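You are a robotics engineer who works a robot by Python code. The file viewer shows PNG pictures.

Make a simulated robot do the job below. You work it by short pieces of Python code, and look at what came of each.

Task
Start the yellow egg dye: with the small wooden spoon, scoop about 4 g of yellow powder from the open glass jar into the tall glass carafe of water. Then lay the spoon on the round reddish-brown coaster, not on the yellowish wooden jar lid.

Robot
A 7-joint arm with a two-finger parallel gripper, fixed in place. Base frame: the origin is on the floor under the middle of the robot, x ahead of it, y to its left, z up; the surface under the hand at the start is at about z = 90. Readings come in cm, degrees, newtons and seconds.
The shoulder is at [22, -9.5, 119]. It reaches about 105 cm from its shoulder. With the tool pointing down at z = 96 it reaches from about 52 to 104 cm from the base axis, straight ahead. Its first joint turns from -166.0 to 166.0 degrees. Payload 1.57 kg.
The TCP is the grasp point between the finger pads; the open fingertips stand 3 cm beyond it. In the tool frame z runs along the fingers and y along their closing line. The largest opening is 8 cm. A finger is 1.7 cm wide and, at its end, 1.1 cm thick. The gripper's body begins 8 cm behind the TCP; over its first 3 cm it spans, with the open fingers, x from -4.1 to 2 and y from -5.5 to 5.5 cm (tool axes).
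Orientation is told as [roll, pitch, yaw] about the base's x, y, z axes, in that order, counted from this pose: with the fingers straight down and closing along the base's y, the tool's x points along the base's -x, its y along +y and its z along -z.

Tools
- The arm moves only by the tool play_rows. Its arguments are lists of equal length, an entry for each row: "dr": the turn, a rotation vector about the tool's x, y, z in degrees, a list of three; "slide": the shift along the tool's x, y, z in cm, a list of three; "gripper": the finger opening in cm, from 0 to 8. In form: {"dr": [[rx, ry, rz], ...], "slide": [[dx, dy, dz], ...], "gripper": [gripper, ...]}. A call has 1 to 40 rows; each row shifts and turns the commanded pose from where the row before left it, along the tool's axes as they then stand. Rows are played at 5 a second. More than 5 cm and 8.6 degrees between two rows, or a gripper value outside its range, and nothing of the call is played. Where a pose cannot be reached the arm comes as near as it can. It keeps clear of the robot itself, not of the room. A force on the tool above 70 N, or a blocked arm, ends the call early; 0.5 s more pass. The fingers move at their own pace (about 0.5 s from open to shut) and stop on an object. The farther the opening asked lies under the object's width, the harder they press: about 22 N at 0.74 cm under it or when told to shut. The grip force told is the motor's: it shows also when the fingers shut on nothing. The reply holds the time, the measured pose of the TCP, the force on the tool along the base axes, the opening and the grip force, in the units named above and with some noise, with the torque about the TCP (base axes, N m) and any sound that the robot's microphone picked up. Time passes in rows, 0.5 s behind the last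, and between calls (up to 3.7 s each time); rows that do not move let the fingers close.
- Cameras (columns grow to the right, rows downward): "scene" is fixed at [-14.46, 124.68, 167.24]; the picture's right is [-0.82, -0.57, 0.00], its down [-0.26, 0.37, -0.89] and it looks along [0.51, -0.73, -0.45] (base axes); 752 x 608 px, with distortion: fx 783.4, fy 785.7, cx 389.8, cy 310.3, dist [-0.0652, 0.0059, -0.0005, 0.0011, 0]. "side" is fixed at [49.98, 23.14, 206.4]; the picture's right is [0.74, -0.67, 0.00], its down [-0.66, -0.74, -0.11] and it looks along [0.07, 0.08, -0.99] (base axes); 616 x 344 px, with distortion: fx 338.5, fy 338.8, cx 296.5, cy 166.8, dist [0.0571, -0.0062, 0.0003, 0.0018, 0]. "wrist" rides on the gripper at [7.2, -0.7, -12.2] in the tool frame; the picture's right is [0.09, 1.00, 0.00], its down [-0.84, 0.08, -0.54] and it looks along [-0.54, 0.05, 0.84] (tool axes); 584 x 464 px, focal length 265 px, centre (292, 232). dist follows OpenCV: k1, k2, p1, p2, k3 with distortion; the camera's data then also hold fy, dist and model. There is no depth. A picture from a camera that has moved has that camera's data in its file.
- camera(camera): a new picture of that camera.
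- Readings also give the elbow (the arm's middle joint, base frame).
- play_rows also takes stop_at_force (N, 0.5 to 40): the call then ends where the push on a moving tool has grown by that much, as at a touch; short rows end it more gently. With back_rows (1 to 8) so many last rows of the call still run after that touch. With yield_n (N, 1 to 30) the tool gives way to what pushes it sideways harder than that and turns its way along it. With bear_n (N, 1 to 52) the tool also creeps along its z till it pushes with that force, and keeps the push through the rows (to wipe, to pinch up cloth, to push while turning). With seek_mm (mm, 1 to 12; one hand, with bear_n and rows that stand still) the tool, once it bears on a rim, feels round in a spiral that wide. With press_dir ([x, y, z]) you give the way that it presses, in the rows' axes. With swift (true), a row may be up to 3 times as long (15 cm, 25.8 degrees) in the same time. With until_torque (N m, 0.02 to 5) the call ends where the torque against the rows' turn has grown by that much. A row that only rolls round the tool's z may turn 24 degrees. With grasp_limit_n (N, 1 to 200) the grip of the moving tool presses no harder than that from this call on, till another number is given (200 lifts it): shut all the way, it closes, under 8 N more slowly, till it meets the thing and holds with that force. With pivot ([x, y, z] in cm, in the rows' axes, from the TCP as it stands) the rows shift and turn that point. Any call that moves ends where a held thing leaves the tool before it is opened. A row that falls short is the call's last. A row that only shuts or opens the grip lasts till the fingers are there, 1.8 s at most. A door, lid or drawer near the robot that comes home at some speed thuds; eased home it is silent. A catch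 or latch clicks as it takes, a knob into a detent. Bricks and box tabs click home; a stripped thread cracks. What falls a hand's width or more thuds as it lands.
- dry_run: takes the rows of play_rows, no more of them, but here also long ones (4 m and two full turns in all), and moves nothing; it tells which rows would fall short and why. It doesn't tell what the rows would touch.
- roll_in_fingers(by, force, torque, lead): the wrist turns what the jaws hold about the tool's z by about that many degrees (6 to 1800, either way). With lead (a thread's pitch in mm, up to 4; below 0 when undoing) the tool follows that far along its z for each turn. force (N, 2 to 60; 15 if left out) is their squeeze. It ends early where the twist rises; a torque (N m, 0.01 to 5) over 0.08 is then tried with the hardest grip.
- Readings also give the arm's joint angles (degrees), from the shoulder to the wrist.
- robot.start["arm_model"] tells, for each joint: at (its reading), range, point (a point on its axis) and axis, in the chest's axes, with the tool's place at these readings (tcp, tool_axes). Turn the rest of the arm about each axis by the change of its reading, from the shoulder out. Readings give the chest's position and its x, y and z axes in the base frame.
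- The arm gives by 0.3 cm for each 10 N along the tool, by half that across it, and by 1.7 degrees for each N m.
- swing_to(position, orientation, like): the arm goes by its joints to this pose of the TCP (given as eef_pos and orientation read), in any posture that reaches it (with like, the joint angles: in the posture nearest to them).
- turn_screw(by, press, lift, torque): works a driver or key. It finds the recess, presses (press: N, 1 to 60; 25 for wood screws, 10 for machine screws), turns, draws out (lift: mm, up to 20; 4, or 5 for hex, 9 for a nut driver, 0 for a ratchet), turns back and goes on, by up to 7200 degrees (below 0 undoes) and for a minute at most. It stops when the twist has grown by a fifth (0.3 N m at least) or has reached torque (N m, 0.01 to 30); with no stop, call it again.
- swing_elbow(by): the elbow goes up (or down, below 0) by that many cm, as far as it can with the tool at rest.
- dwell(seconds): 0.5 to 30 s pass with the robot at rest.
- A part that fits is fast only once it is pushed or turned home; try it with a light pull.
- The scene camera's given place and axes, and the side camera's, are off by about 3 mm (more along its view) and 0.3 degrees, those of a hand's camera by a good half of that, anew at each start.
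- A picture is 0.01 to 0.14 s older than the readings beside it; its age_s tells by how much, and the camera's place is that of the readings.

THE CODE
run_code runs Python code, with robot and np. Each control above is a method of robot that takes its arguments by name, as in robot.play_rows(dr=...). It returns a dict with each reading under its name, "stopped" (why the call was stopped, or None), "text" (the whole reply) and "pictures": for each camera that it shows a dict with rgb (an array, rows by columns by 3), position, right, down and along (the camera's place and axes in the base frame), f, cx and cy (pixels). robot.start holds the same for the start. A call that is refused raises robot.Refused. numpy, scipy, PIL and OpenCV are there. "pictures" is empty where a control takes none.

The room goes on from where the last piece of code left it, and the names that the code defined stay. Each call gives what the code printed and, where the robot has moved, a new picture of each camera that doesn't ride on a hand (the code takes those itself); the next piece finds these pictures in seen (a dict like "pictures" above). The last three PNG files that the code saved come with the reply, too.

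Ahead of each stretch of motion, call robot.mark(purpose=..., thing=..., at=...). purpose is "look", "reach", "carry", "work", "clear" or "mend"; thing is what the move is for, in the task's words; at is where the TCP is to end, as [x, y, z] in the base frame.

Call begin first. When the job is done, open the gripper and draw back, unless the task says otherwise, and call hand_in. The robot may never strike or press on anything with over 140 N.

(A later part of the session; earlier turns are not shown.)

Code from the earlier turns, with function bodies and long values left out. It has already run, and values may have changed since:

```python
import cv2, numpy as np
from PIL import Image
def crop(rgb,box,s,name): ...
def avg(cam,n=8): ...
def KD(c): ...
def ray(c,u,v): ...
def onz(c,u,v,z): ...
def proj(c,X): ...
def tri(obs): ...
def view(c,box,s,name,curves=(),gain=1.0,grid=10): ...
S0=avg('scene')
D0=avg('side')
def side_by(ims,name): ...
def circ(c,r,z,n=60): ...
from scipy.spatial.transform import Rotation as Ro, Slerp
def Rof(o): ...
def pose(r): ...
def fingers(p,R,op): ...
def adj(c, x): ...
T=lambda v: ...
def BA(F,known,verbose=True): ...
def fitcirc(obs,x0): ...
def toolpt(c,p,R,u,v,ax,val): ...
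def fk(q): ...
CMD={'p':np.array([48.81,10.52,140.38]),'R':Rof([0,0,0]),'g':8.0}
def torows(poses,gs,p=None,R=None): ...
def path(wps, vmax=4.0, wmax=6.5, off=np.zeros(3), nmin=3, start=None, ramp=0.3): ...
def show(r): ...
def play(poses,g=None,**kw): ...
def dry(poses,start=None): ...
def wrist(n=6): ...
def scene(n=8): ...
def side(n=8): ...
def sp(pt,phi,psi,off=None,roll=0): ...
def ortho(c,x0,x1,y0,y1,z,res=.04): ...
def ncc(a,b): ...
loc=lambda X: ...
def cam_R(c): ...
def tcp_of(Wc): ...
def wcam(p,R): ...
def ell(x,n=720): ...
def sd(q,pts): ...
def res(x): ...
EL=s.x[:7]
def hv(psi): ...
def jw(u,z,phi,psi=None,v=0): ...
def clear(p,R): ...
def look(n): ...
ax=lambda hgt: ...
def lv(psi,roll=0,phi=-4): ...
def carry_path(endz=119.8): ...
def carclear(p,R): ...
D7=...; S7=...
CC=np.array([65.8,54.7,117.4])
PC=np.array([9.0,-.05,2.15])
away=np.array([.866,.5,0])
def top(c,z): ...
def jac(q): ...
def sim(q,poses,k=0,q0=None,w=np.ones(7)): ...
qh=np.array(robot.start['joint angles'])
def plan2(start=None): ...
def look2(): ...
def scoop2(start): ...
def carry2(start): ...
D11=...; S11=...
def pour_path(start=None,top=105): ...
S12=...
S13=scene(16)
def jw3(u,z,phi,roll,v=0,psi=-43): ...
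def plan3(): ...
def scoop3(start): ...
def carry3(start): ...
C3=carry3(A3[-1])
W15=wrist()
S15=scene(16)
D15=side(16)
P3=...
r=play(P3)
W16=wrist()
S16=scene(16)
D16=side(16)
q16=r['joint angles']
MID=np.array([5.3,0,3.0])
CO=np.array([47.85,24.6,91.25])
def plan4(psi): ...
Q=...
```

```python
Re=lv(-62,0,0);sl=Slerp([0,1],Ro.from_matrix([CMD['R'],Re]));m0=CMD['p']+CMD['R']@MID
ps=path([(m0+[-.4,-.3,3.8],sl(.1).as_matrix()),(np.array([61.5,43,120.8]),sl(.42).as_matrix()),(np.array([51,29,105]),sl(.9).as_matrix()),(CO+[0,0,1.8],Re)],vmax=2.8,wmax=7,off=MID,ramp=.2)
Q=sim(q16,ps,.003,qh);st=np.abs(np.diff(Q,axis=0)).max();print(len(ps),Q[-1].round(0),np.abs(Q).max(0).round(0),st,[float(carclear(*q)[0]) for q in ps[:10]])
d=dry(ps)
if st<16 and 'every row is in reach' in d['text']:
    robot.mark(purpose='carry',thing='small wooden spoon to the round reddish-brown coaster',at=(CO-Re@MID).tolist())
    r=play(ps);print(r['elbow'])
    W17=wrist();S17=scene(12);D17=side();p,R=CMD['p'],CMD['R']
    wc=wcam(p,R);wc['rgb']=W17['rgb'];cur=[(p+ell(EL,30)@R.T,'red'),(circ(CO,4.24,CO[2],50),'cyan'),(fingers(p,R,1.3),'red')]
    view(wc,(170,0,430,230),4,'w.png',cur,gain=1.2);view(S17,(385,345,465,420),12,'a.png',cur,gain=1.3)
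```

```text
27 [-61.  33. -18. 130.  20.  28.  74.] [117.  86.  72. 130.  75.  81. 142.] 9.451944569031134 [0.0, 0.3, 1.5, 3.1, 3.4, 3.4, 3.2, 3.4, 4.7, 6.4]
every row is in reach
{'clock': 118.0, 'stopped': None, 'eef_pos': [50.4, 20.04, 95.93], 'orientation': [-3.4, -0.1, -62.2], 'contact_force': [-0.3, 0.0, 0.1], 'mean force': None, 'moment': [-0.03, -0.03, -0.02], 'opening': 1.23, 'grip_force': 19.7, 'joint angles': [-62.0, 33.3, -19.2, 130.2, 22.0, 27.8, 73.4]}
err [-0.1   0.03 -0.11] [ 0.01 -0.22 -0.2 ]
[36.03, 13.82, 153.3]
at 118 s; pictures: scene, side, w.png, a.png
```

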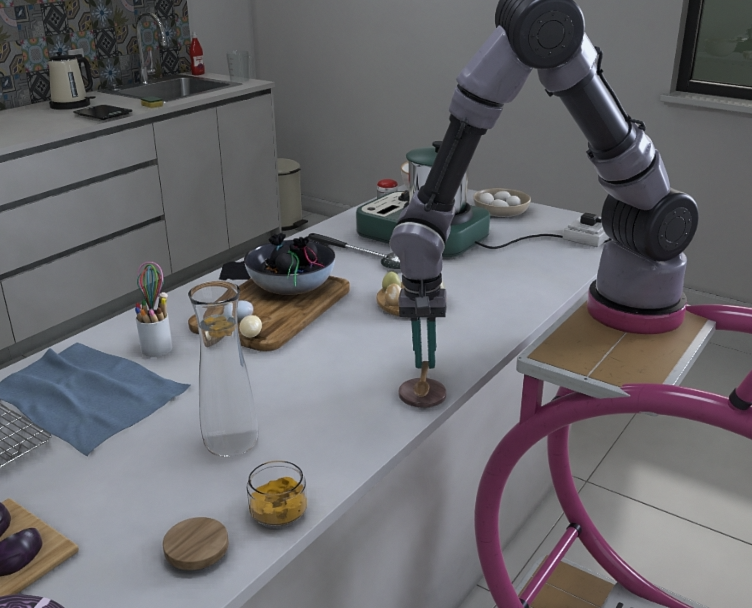

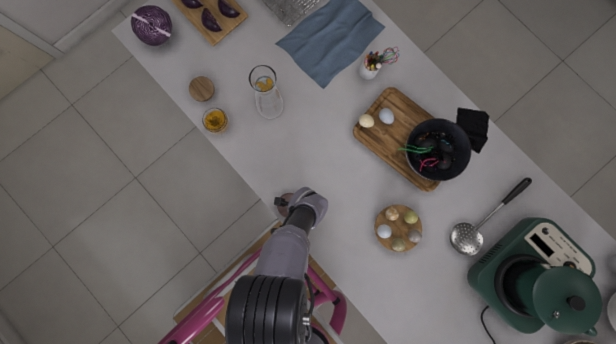

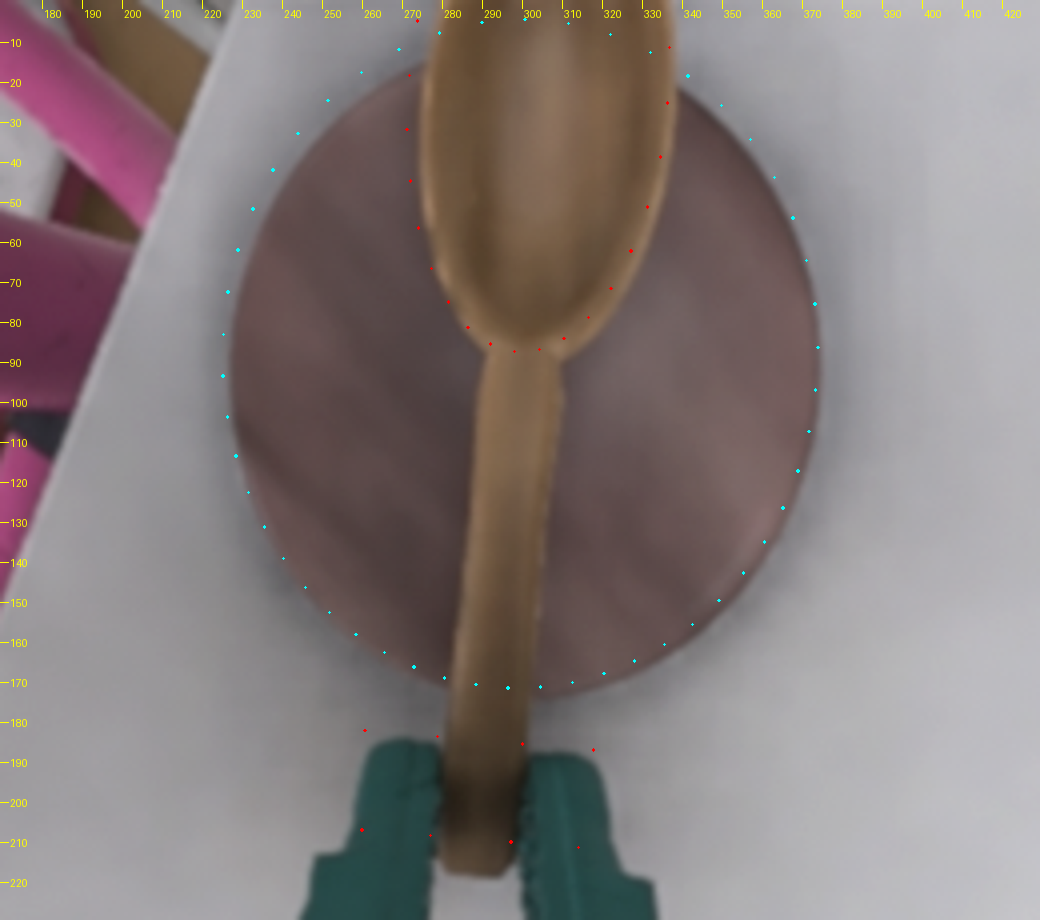

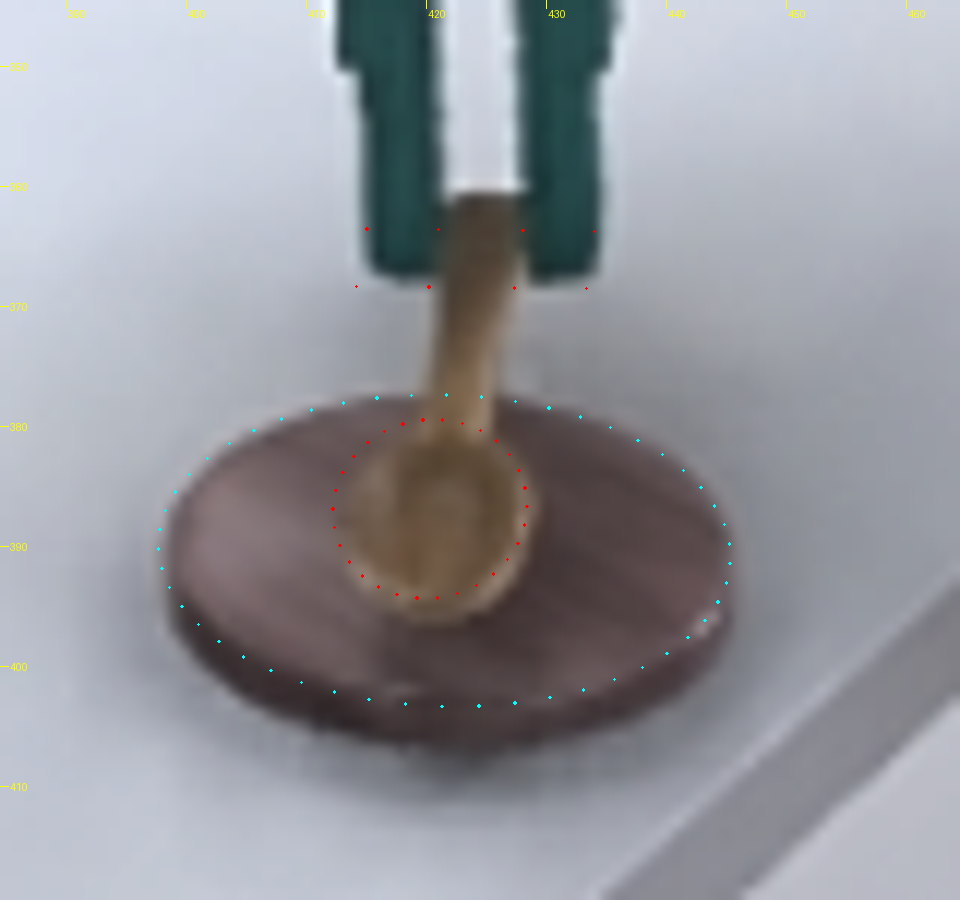

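```python
Rp=lv(-62,0,-2);p0=CMD['p'].copy();hh=hv(-62);sl=Slerp([0,1],Ro.from_matrix([CMD['R'],Rp]))
ds=np.cumsum([.3,.45,.35,.25,.15]+[.1]*6)
ps=[(p0-[0,0,d]-hh*.4*min(1,d/1.3),sl(min(1,d/1.3)).as_matrix()) for d in ds]
robot.mark(purpose='carry',thing='small wooden spoon onto the round reddish-brown coaster',at=ps[-2][0].tolist())
r=play(ps,stop_at_force=2)
W18=wrist();S18=scene(12)
side_by([view(W17,(215,0,395,230),4,'w.png',gain=1.3),view(W18,(215,0,395,230),4,'w.png',gain=1.3)],'w.png');view(S18,(385,345,465,420),12,'a.png',gain=1.3)
```

```text
{'clock': 120.6, 'stopped': "stopped in row 10: the force on the tool changed by as much as was asked; the commanded pose now lies on the row's line, as far along as the tool got", 'eef_pos': [50.57, 19.72, 93.94], 'orientation': [-3.8, 2.1, -62.2], 'contact_force': [0.0, -0.1, -0.8], 'mean force': None, 'moment': [0.01, 0.0, 0.04], 'opening': 1.23, 'grip_force': 19.8, 'joint angles': [-56.4, 35.2, -14.5, 130.1, 26.0, 25.1, 69.3]}
err [0. 0. 0.] [0. 0. 0.]
at 121 s; pictures: scene, side, w.png, a.png
```

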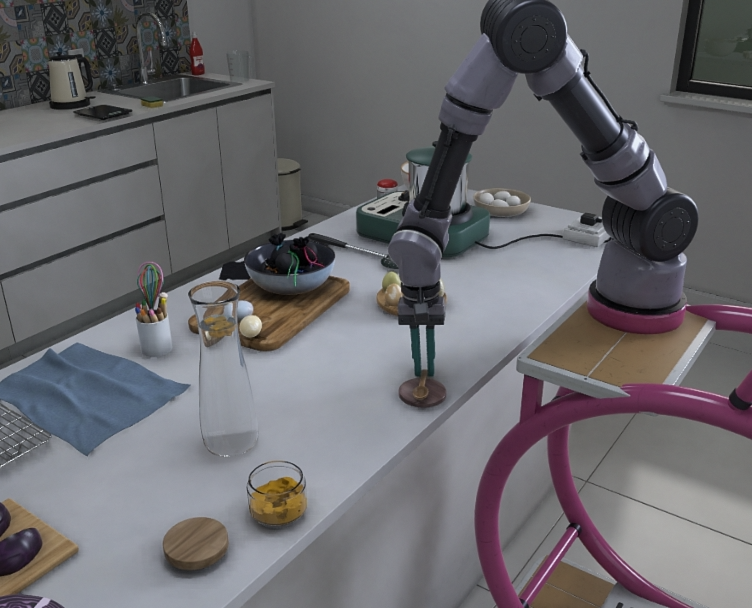

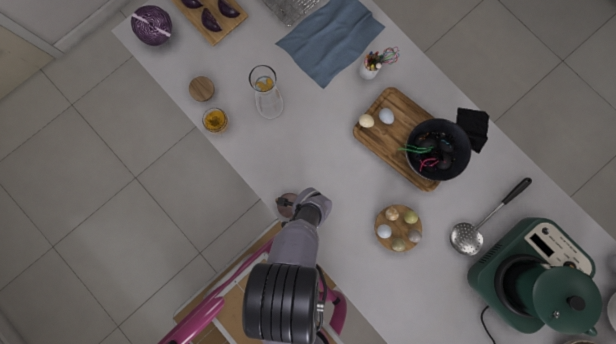

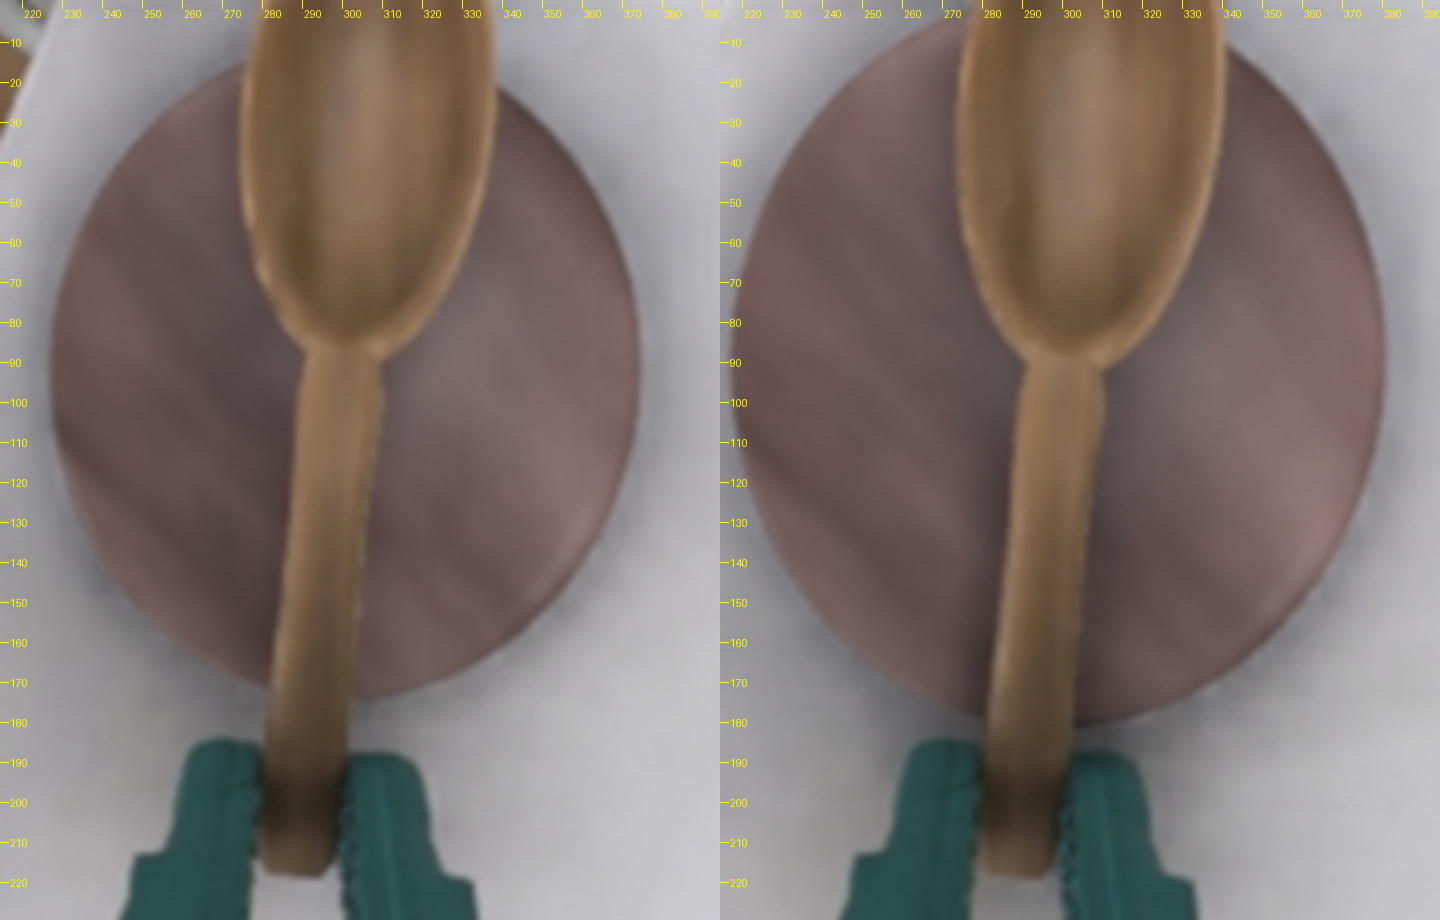

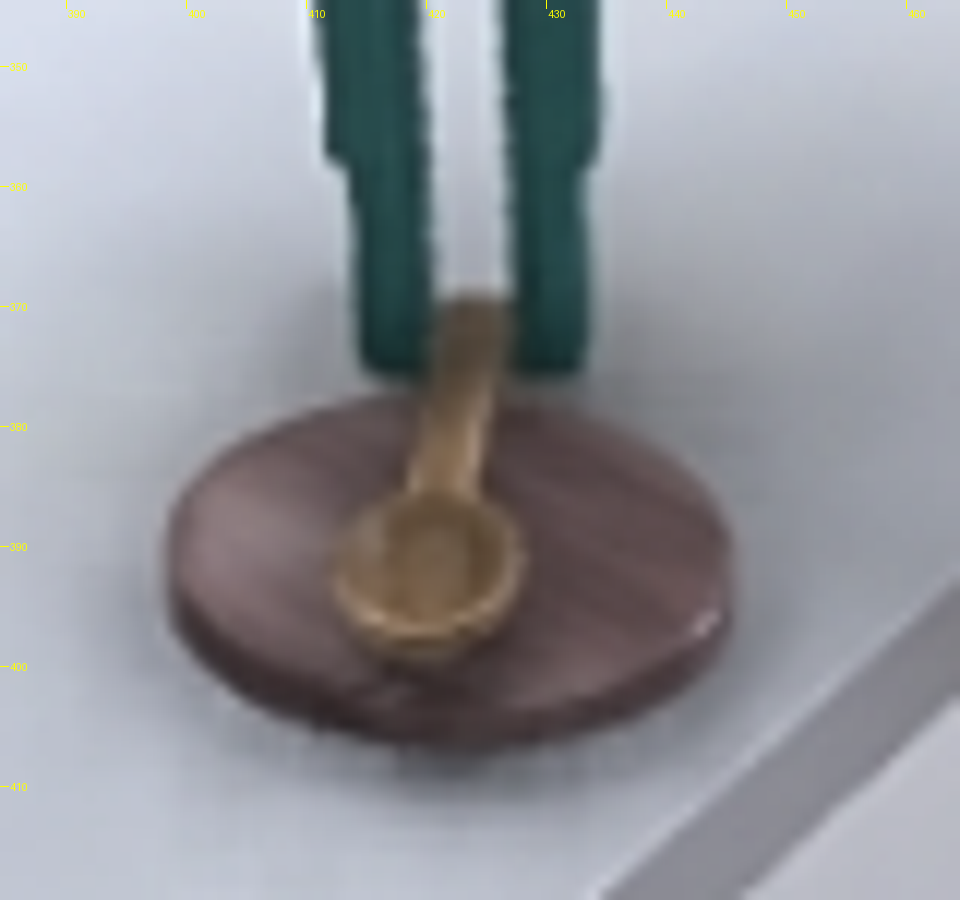

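```python
endp=CMD['p']+[1.5,-1,16]
robot.mark(purpose='clear',thing='small wooden spoon on the coaster',at=endp.tolist())
up=path([(CMD['p']+[0,0,4],CMD['R']),(endp,CMD['R'])],vmax=2.6)
ps=[(CMD['p'].copy(),CMD['R'].copy())]*2+up
r=play(ps,g=[1.8,3.0]+list(np.linspace(3.4,8,len(up))))
W19=wrist();S19=scene(12);D19=side(12)
side_by([view(W19,(200,0,400,200),4,'w.png',gain=1.3),view(D19,(265,180,320,230),14,'w.png',gain=1.3)],'w.png')
view(S19,(130,230,470,590),3,'a.png',gain=1.2,grid=50)
df=lambda a,b:Image.fromarray(np.clip(np.abs(a['rgb'].astype(int)-b['rgb'].astype(int))*4,0,255).astype(np.uint8))
side_by([df(S19,S0),df(D19,D0)],'b.png')
```

```text
{'clock': 123.7, 'stopped': None, 'eef_pos': [52.04, 18.77, 109.86], 'orientation': [-3.5, 2.2, -62.4], 'contact_force': [0.3, 0.3, -0.5], 'mean force': None, 'moment': [0.02, 0.02, -0.02], 'opening': 7.99, 'grip_force': 0.0, 'joint angles': [-66.2, 16.4, -27.9, 126.5, 2.3, 50.0, 76.5]}
err [-0.03  0.05 -0.08] [ 0.23 -0.22 -0.21]
at 124 s; pictures: scene, side, w.png, a.png, b.png
```

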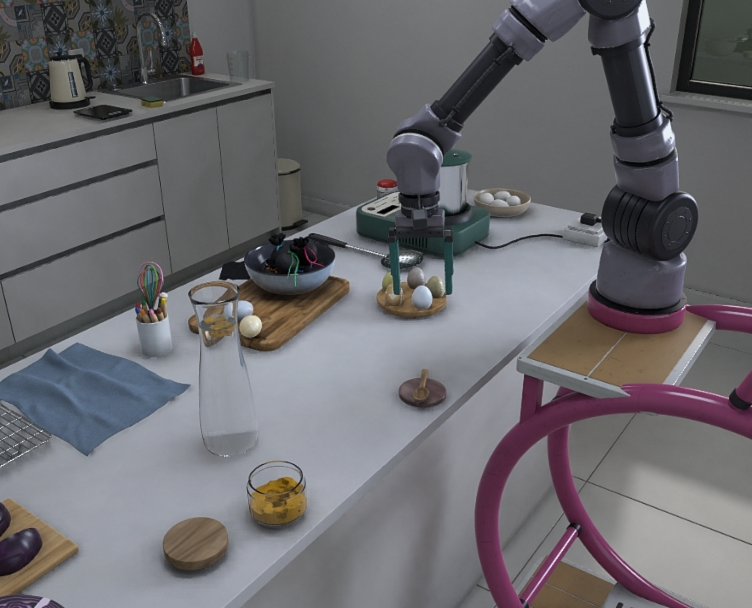

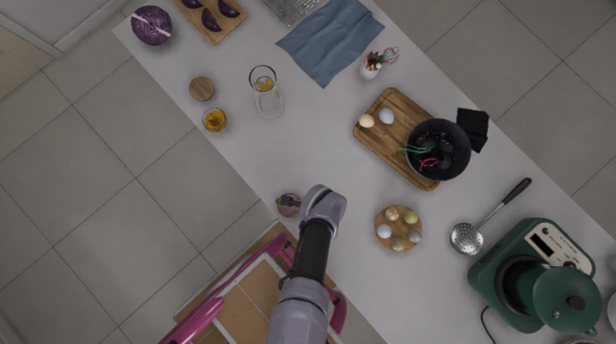

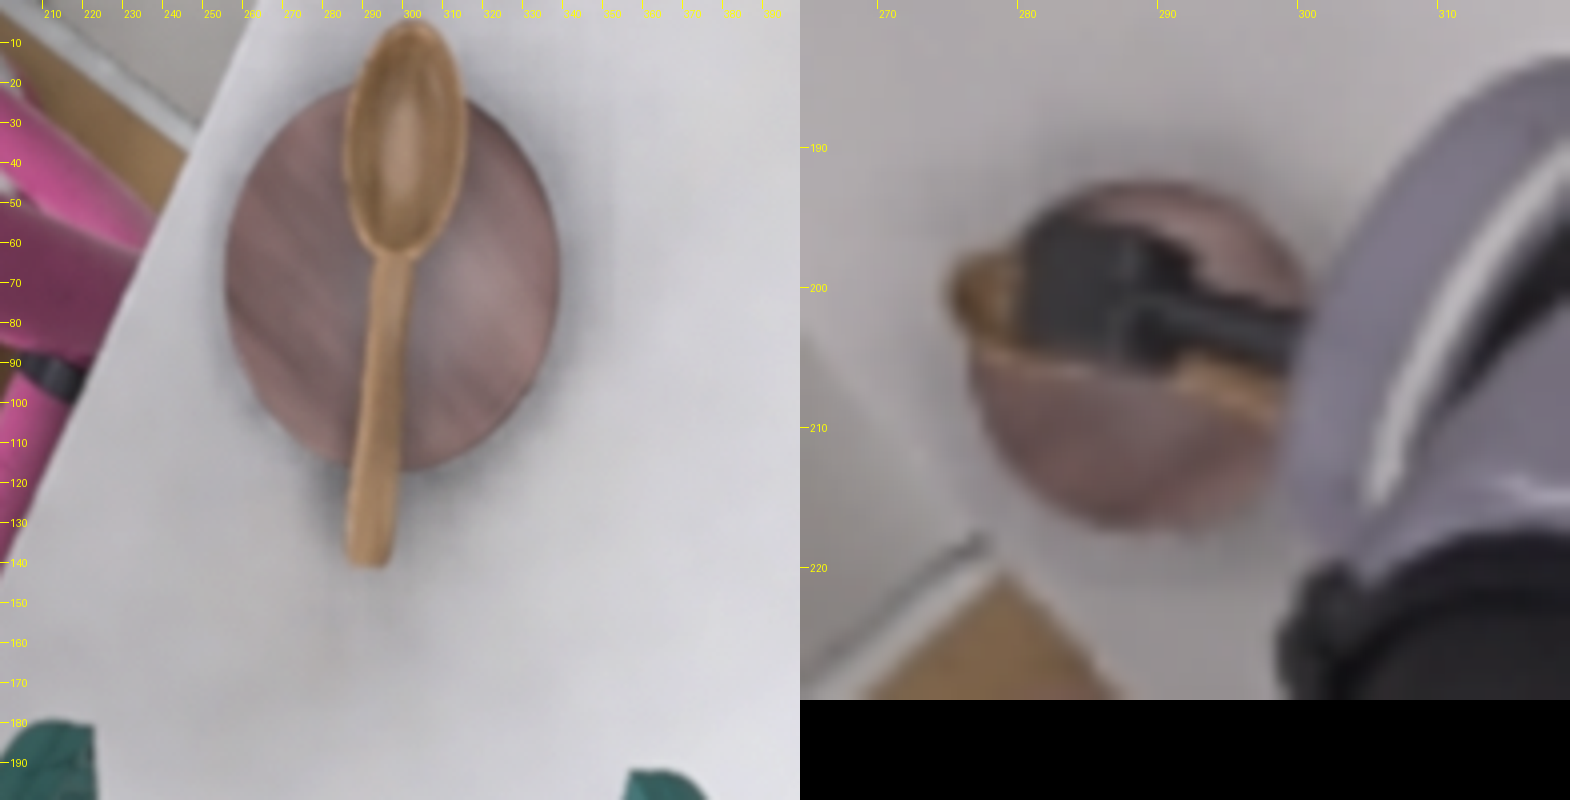

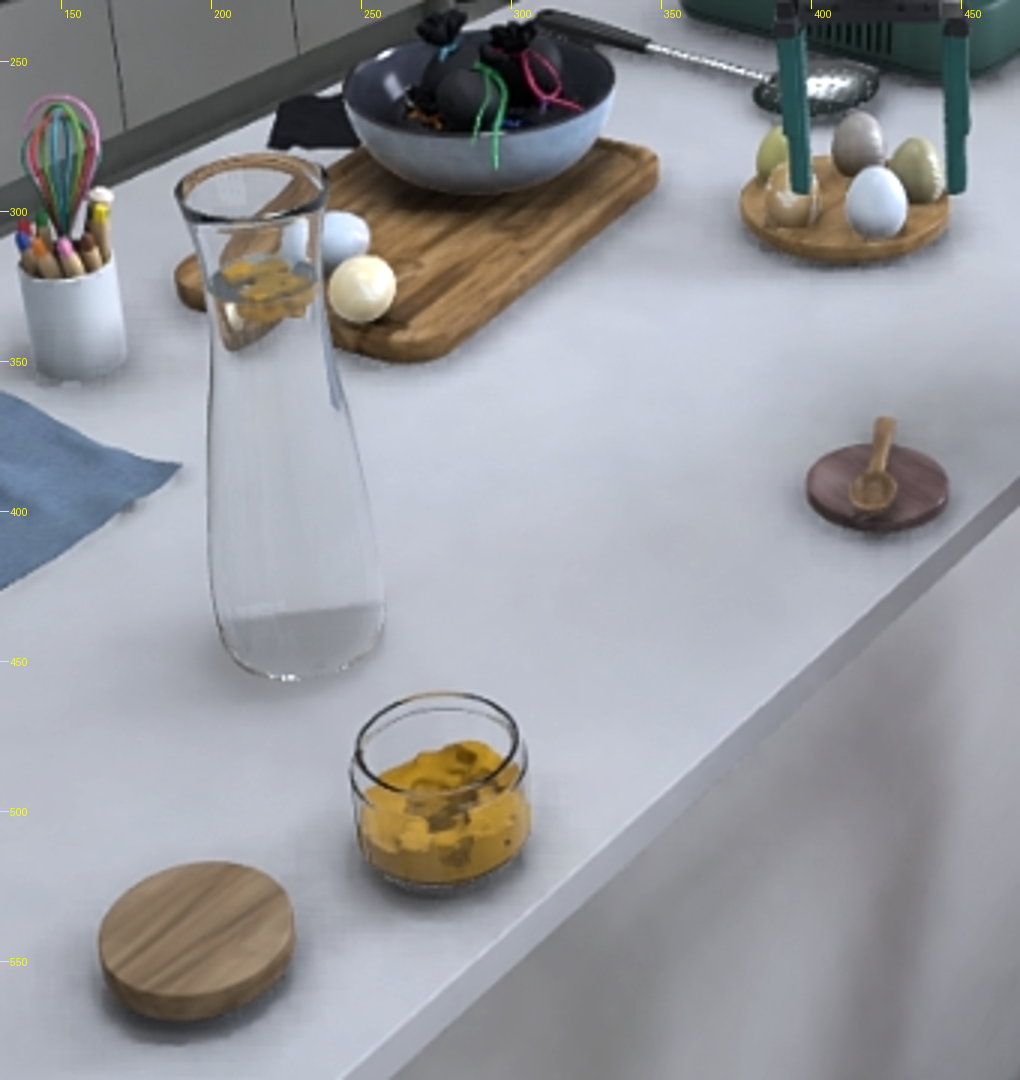

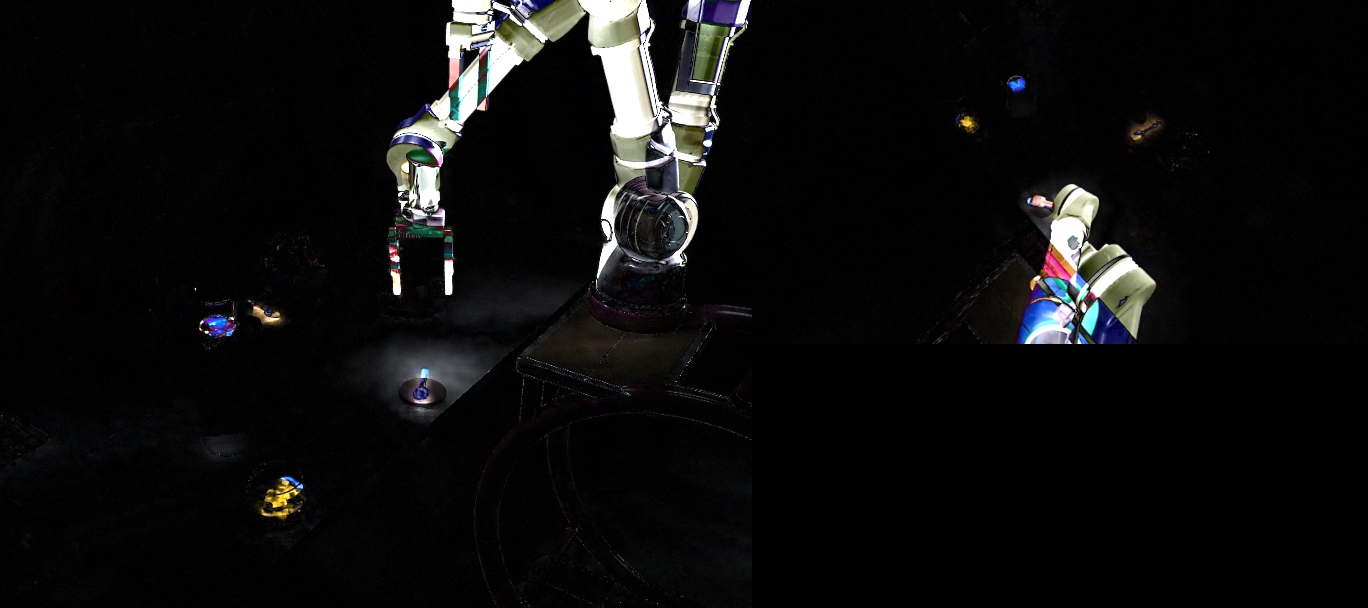

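Request:
hand_in()

```text
Handed in.
```

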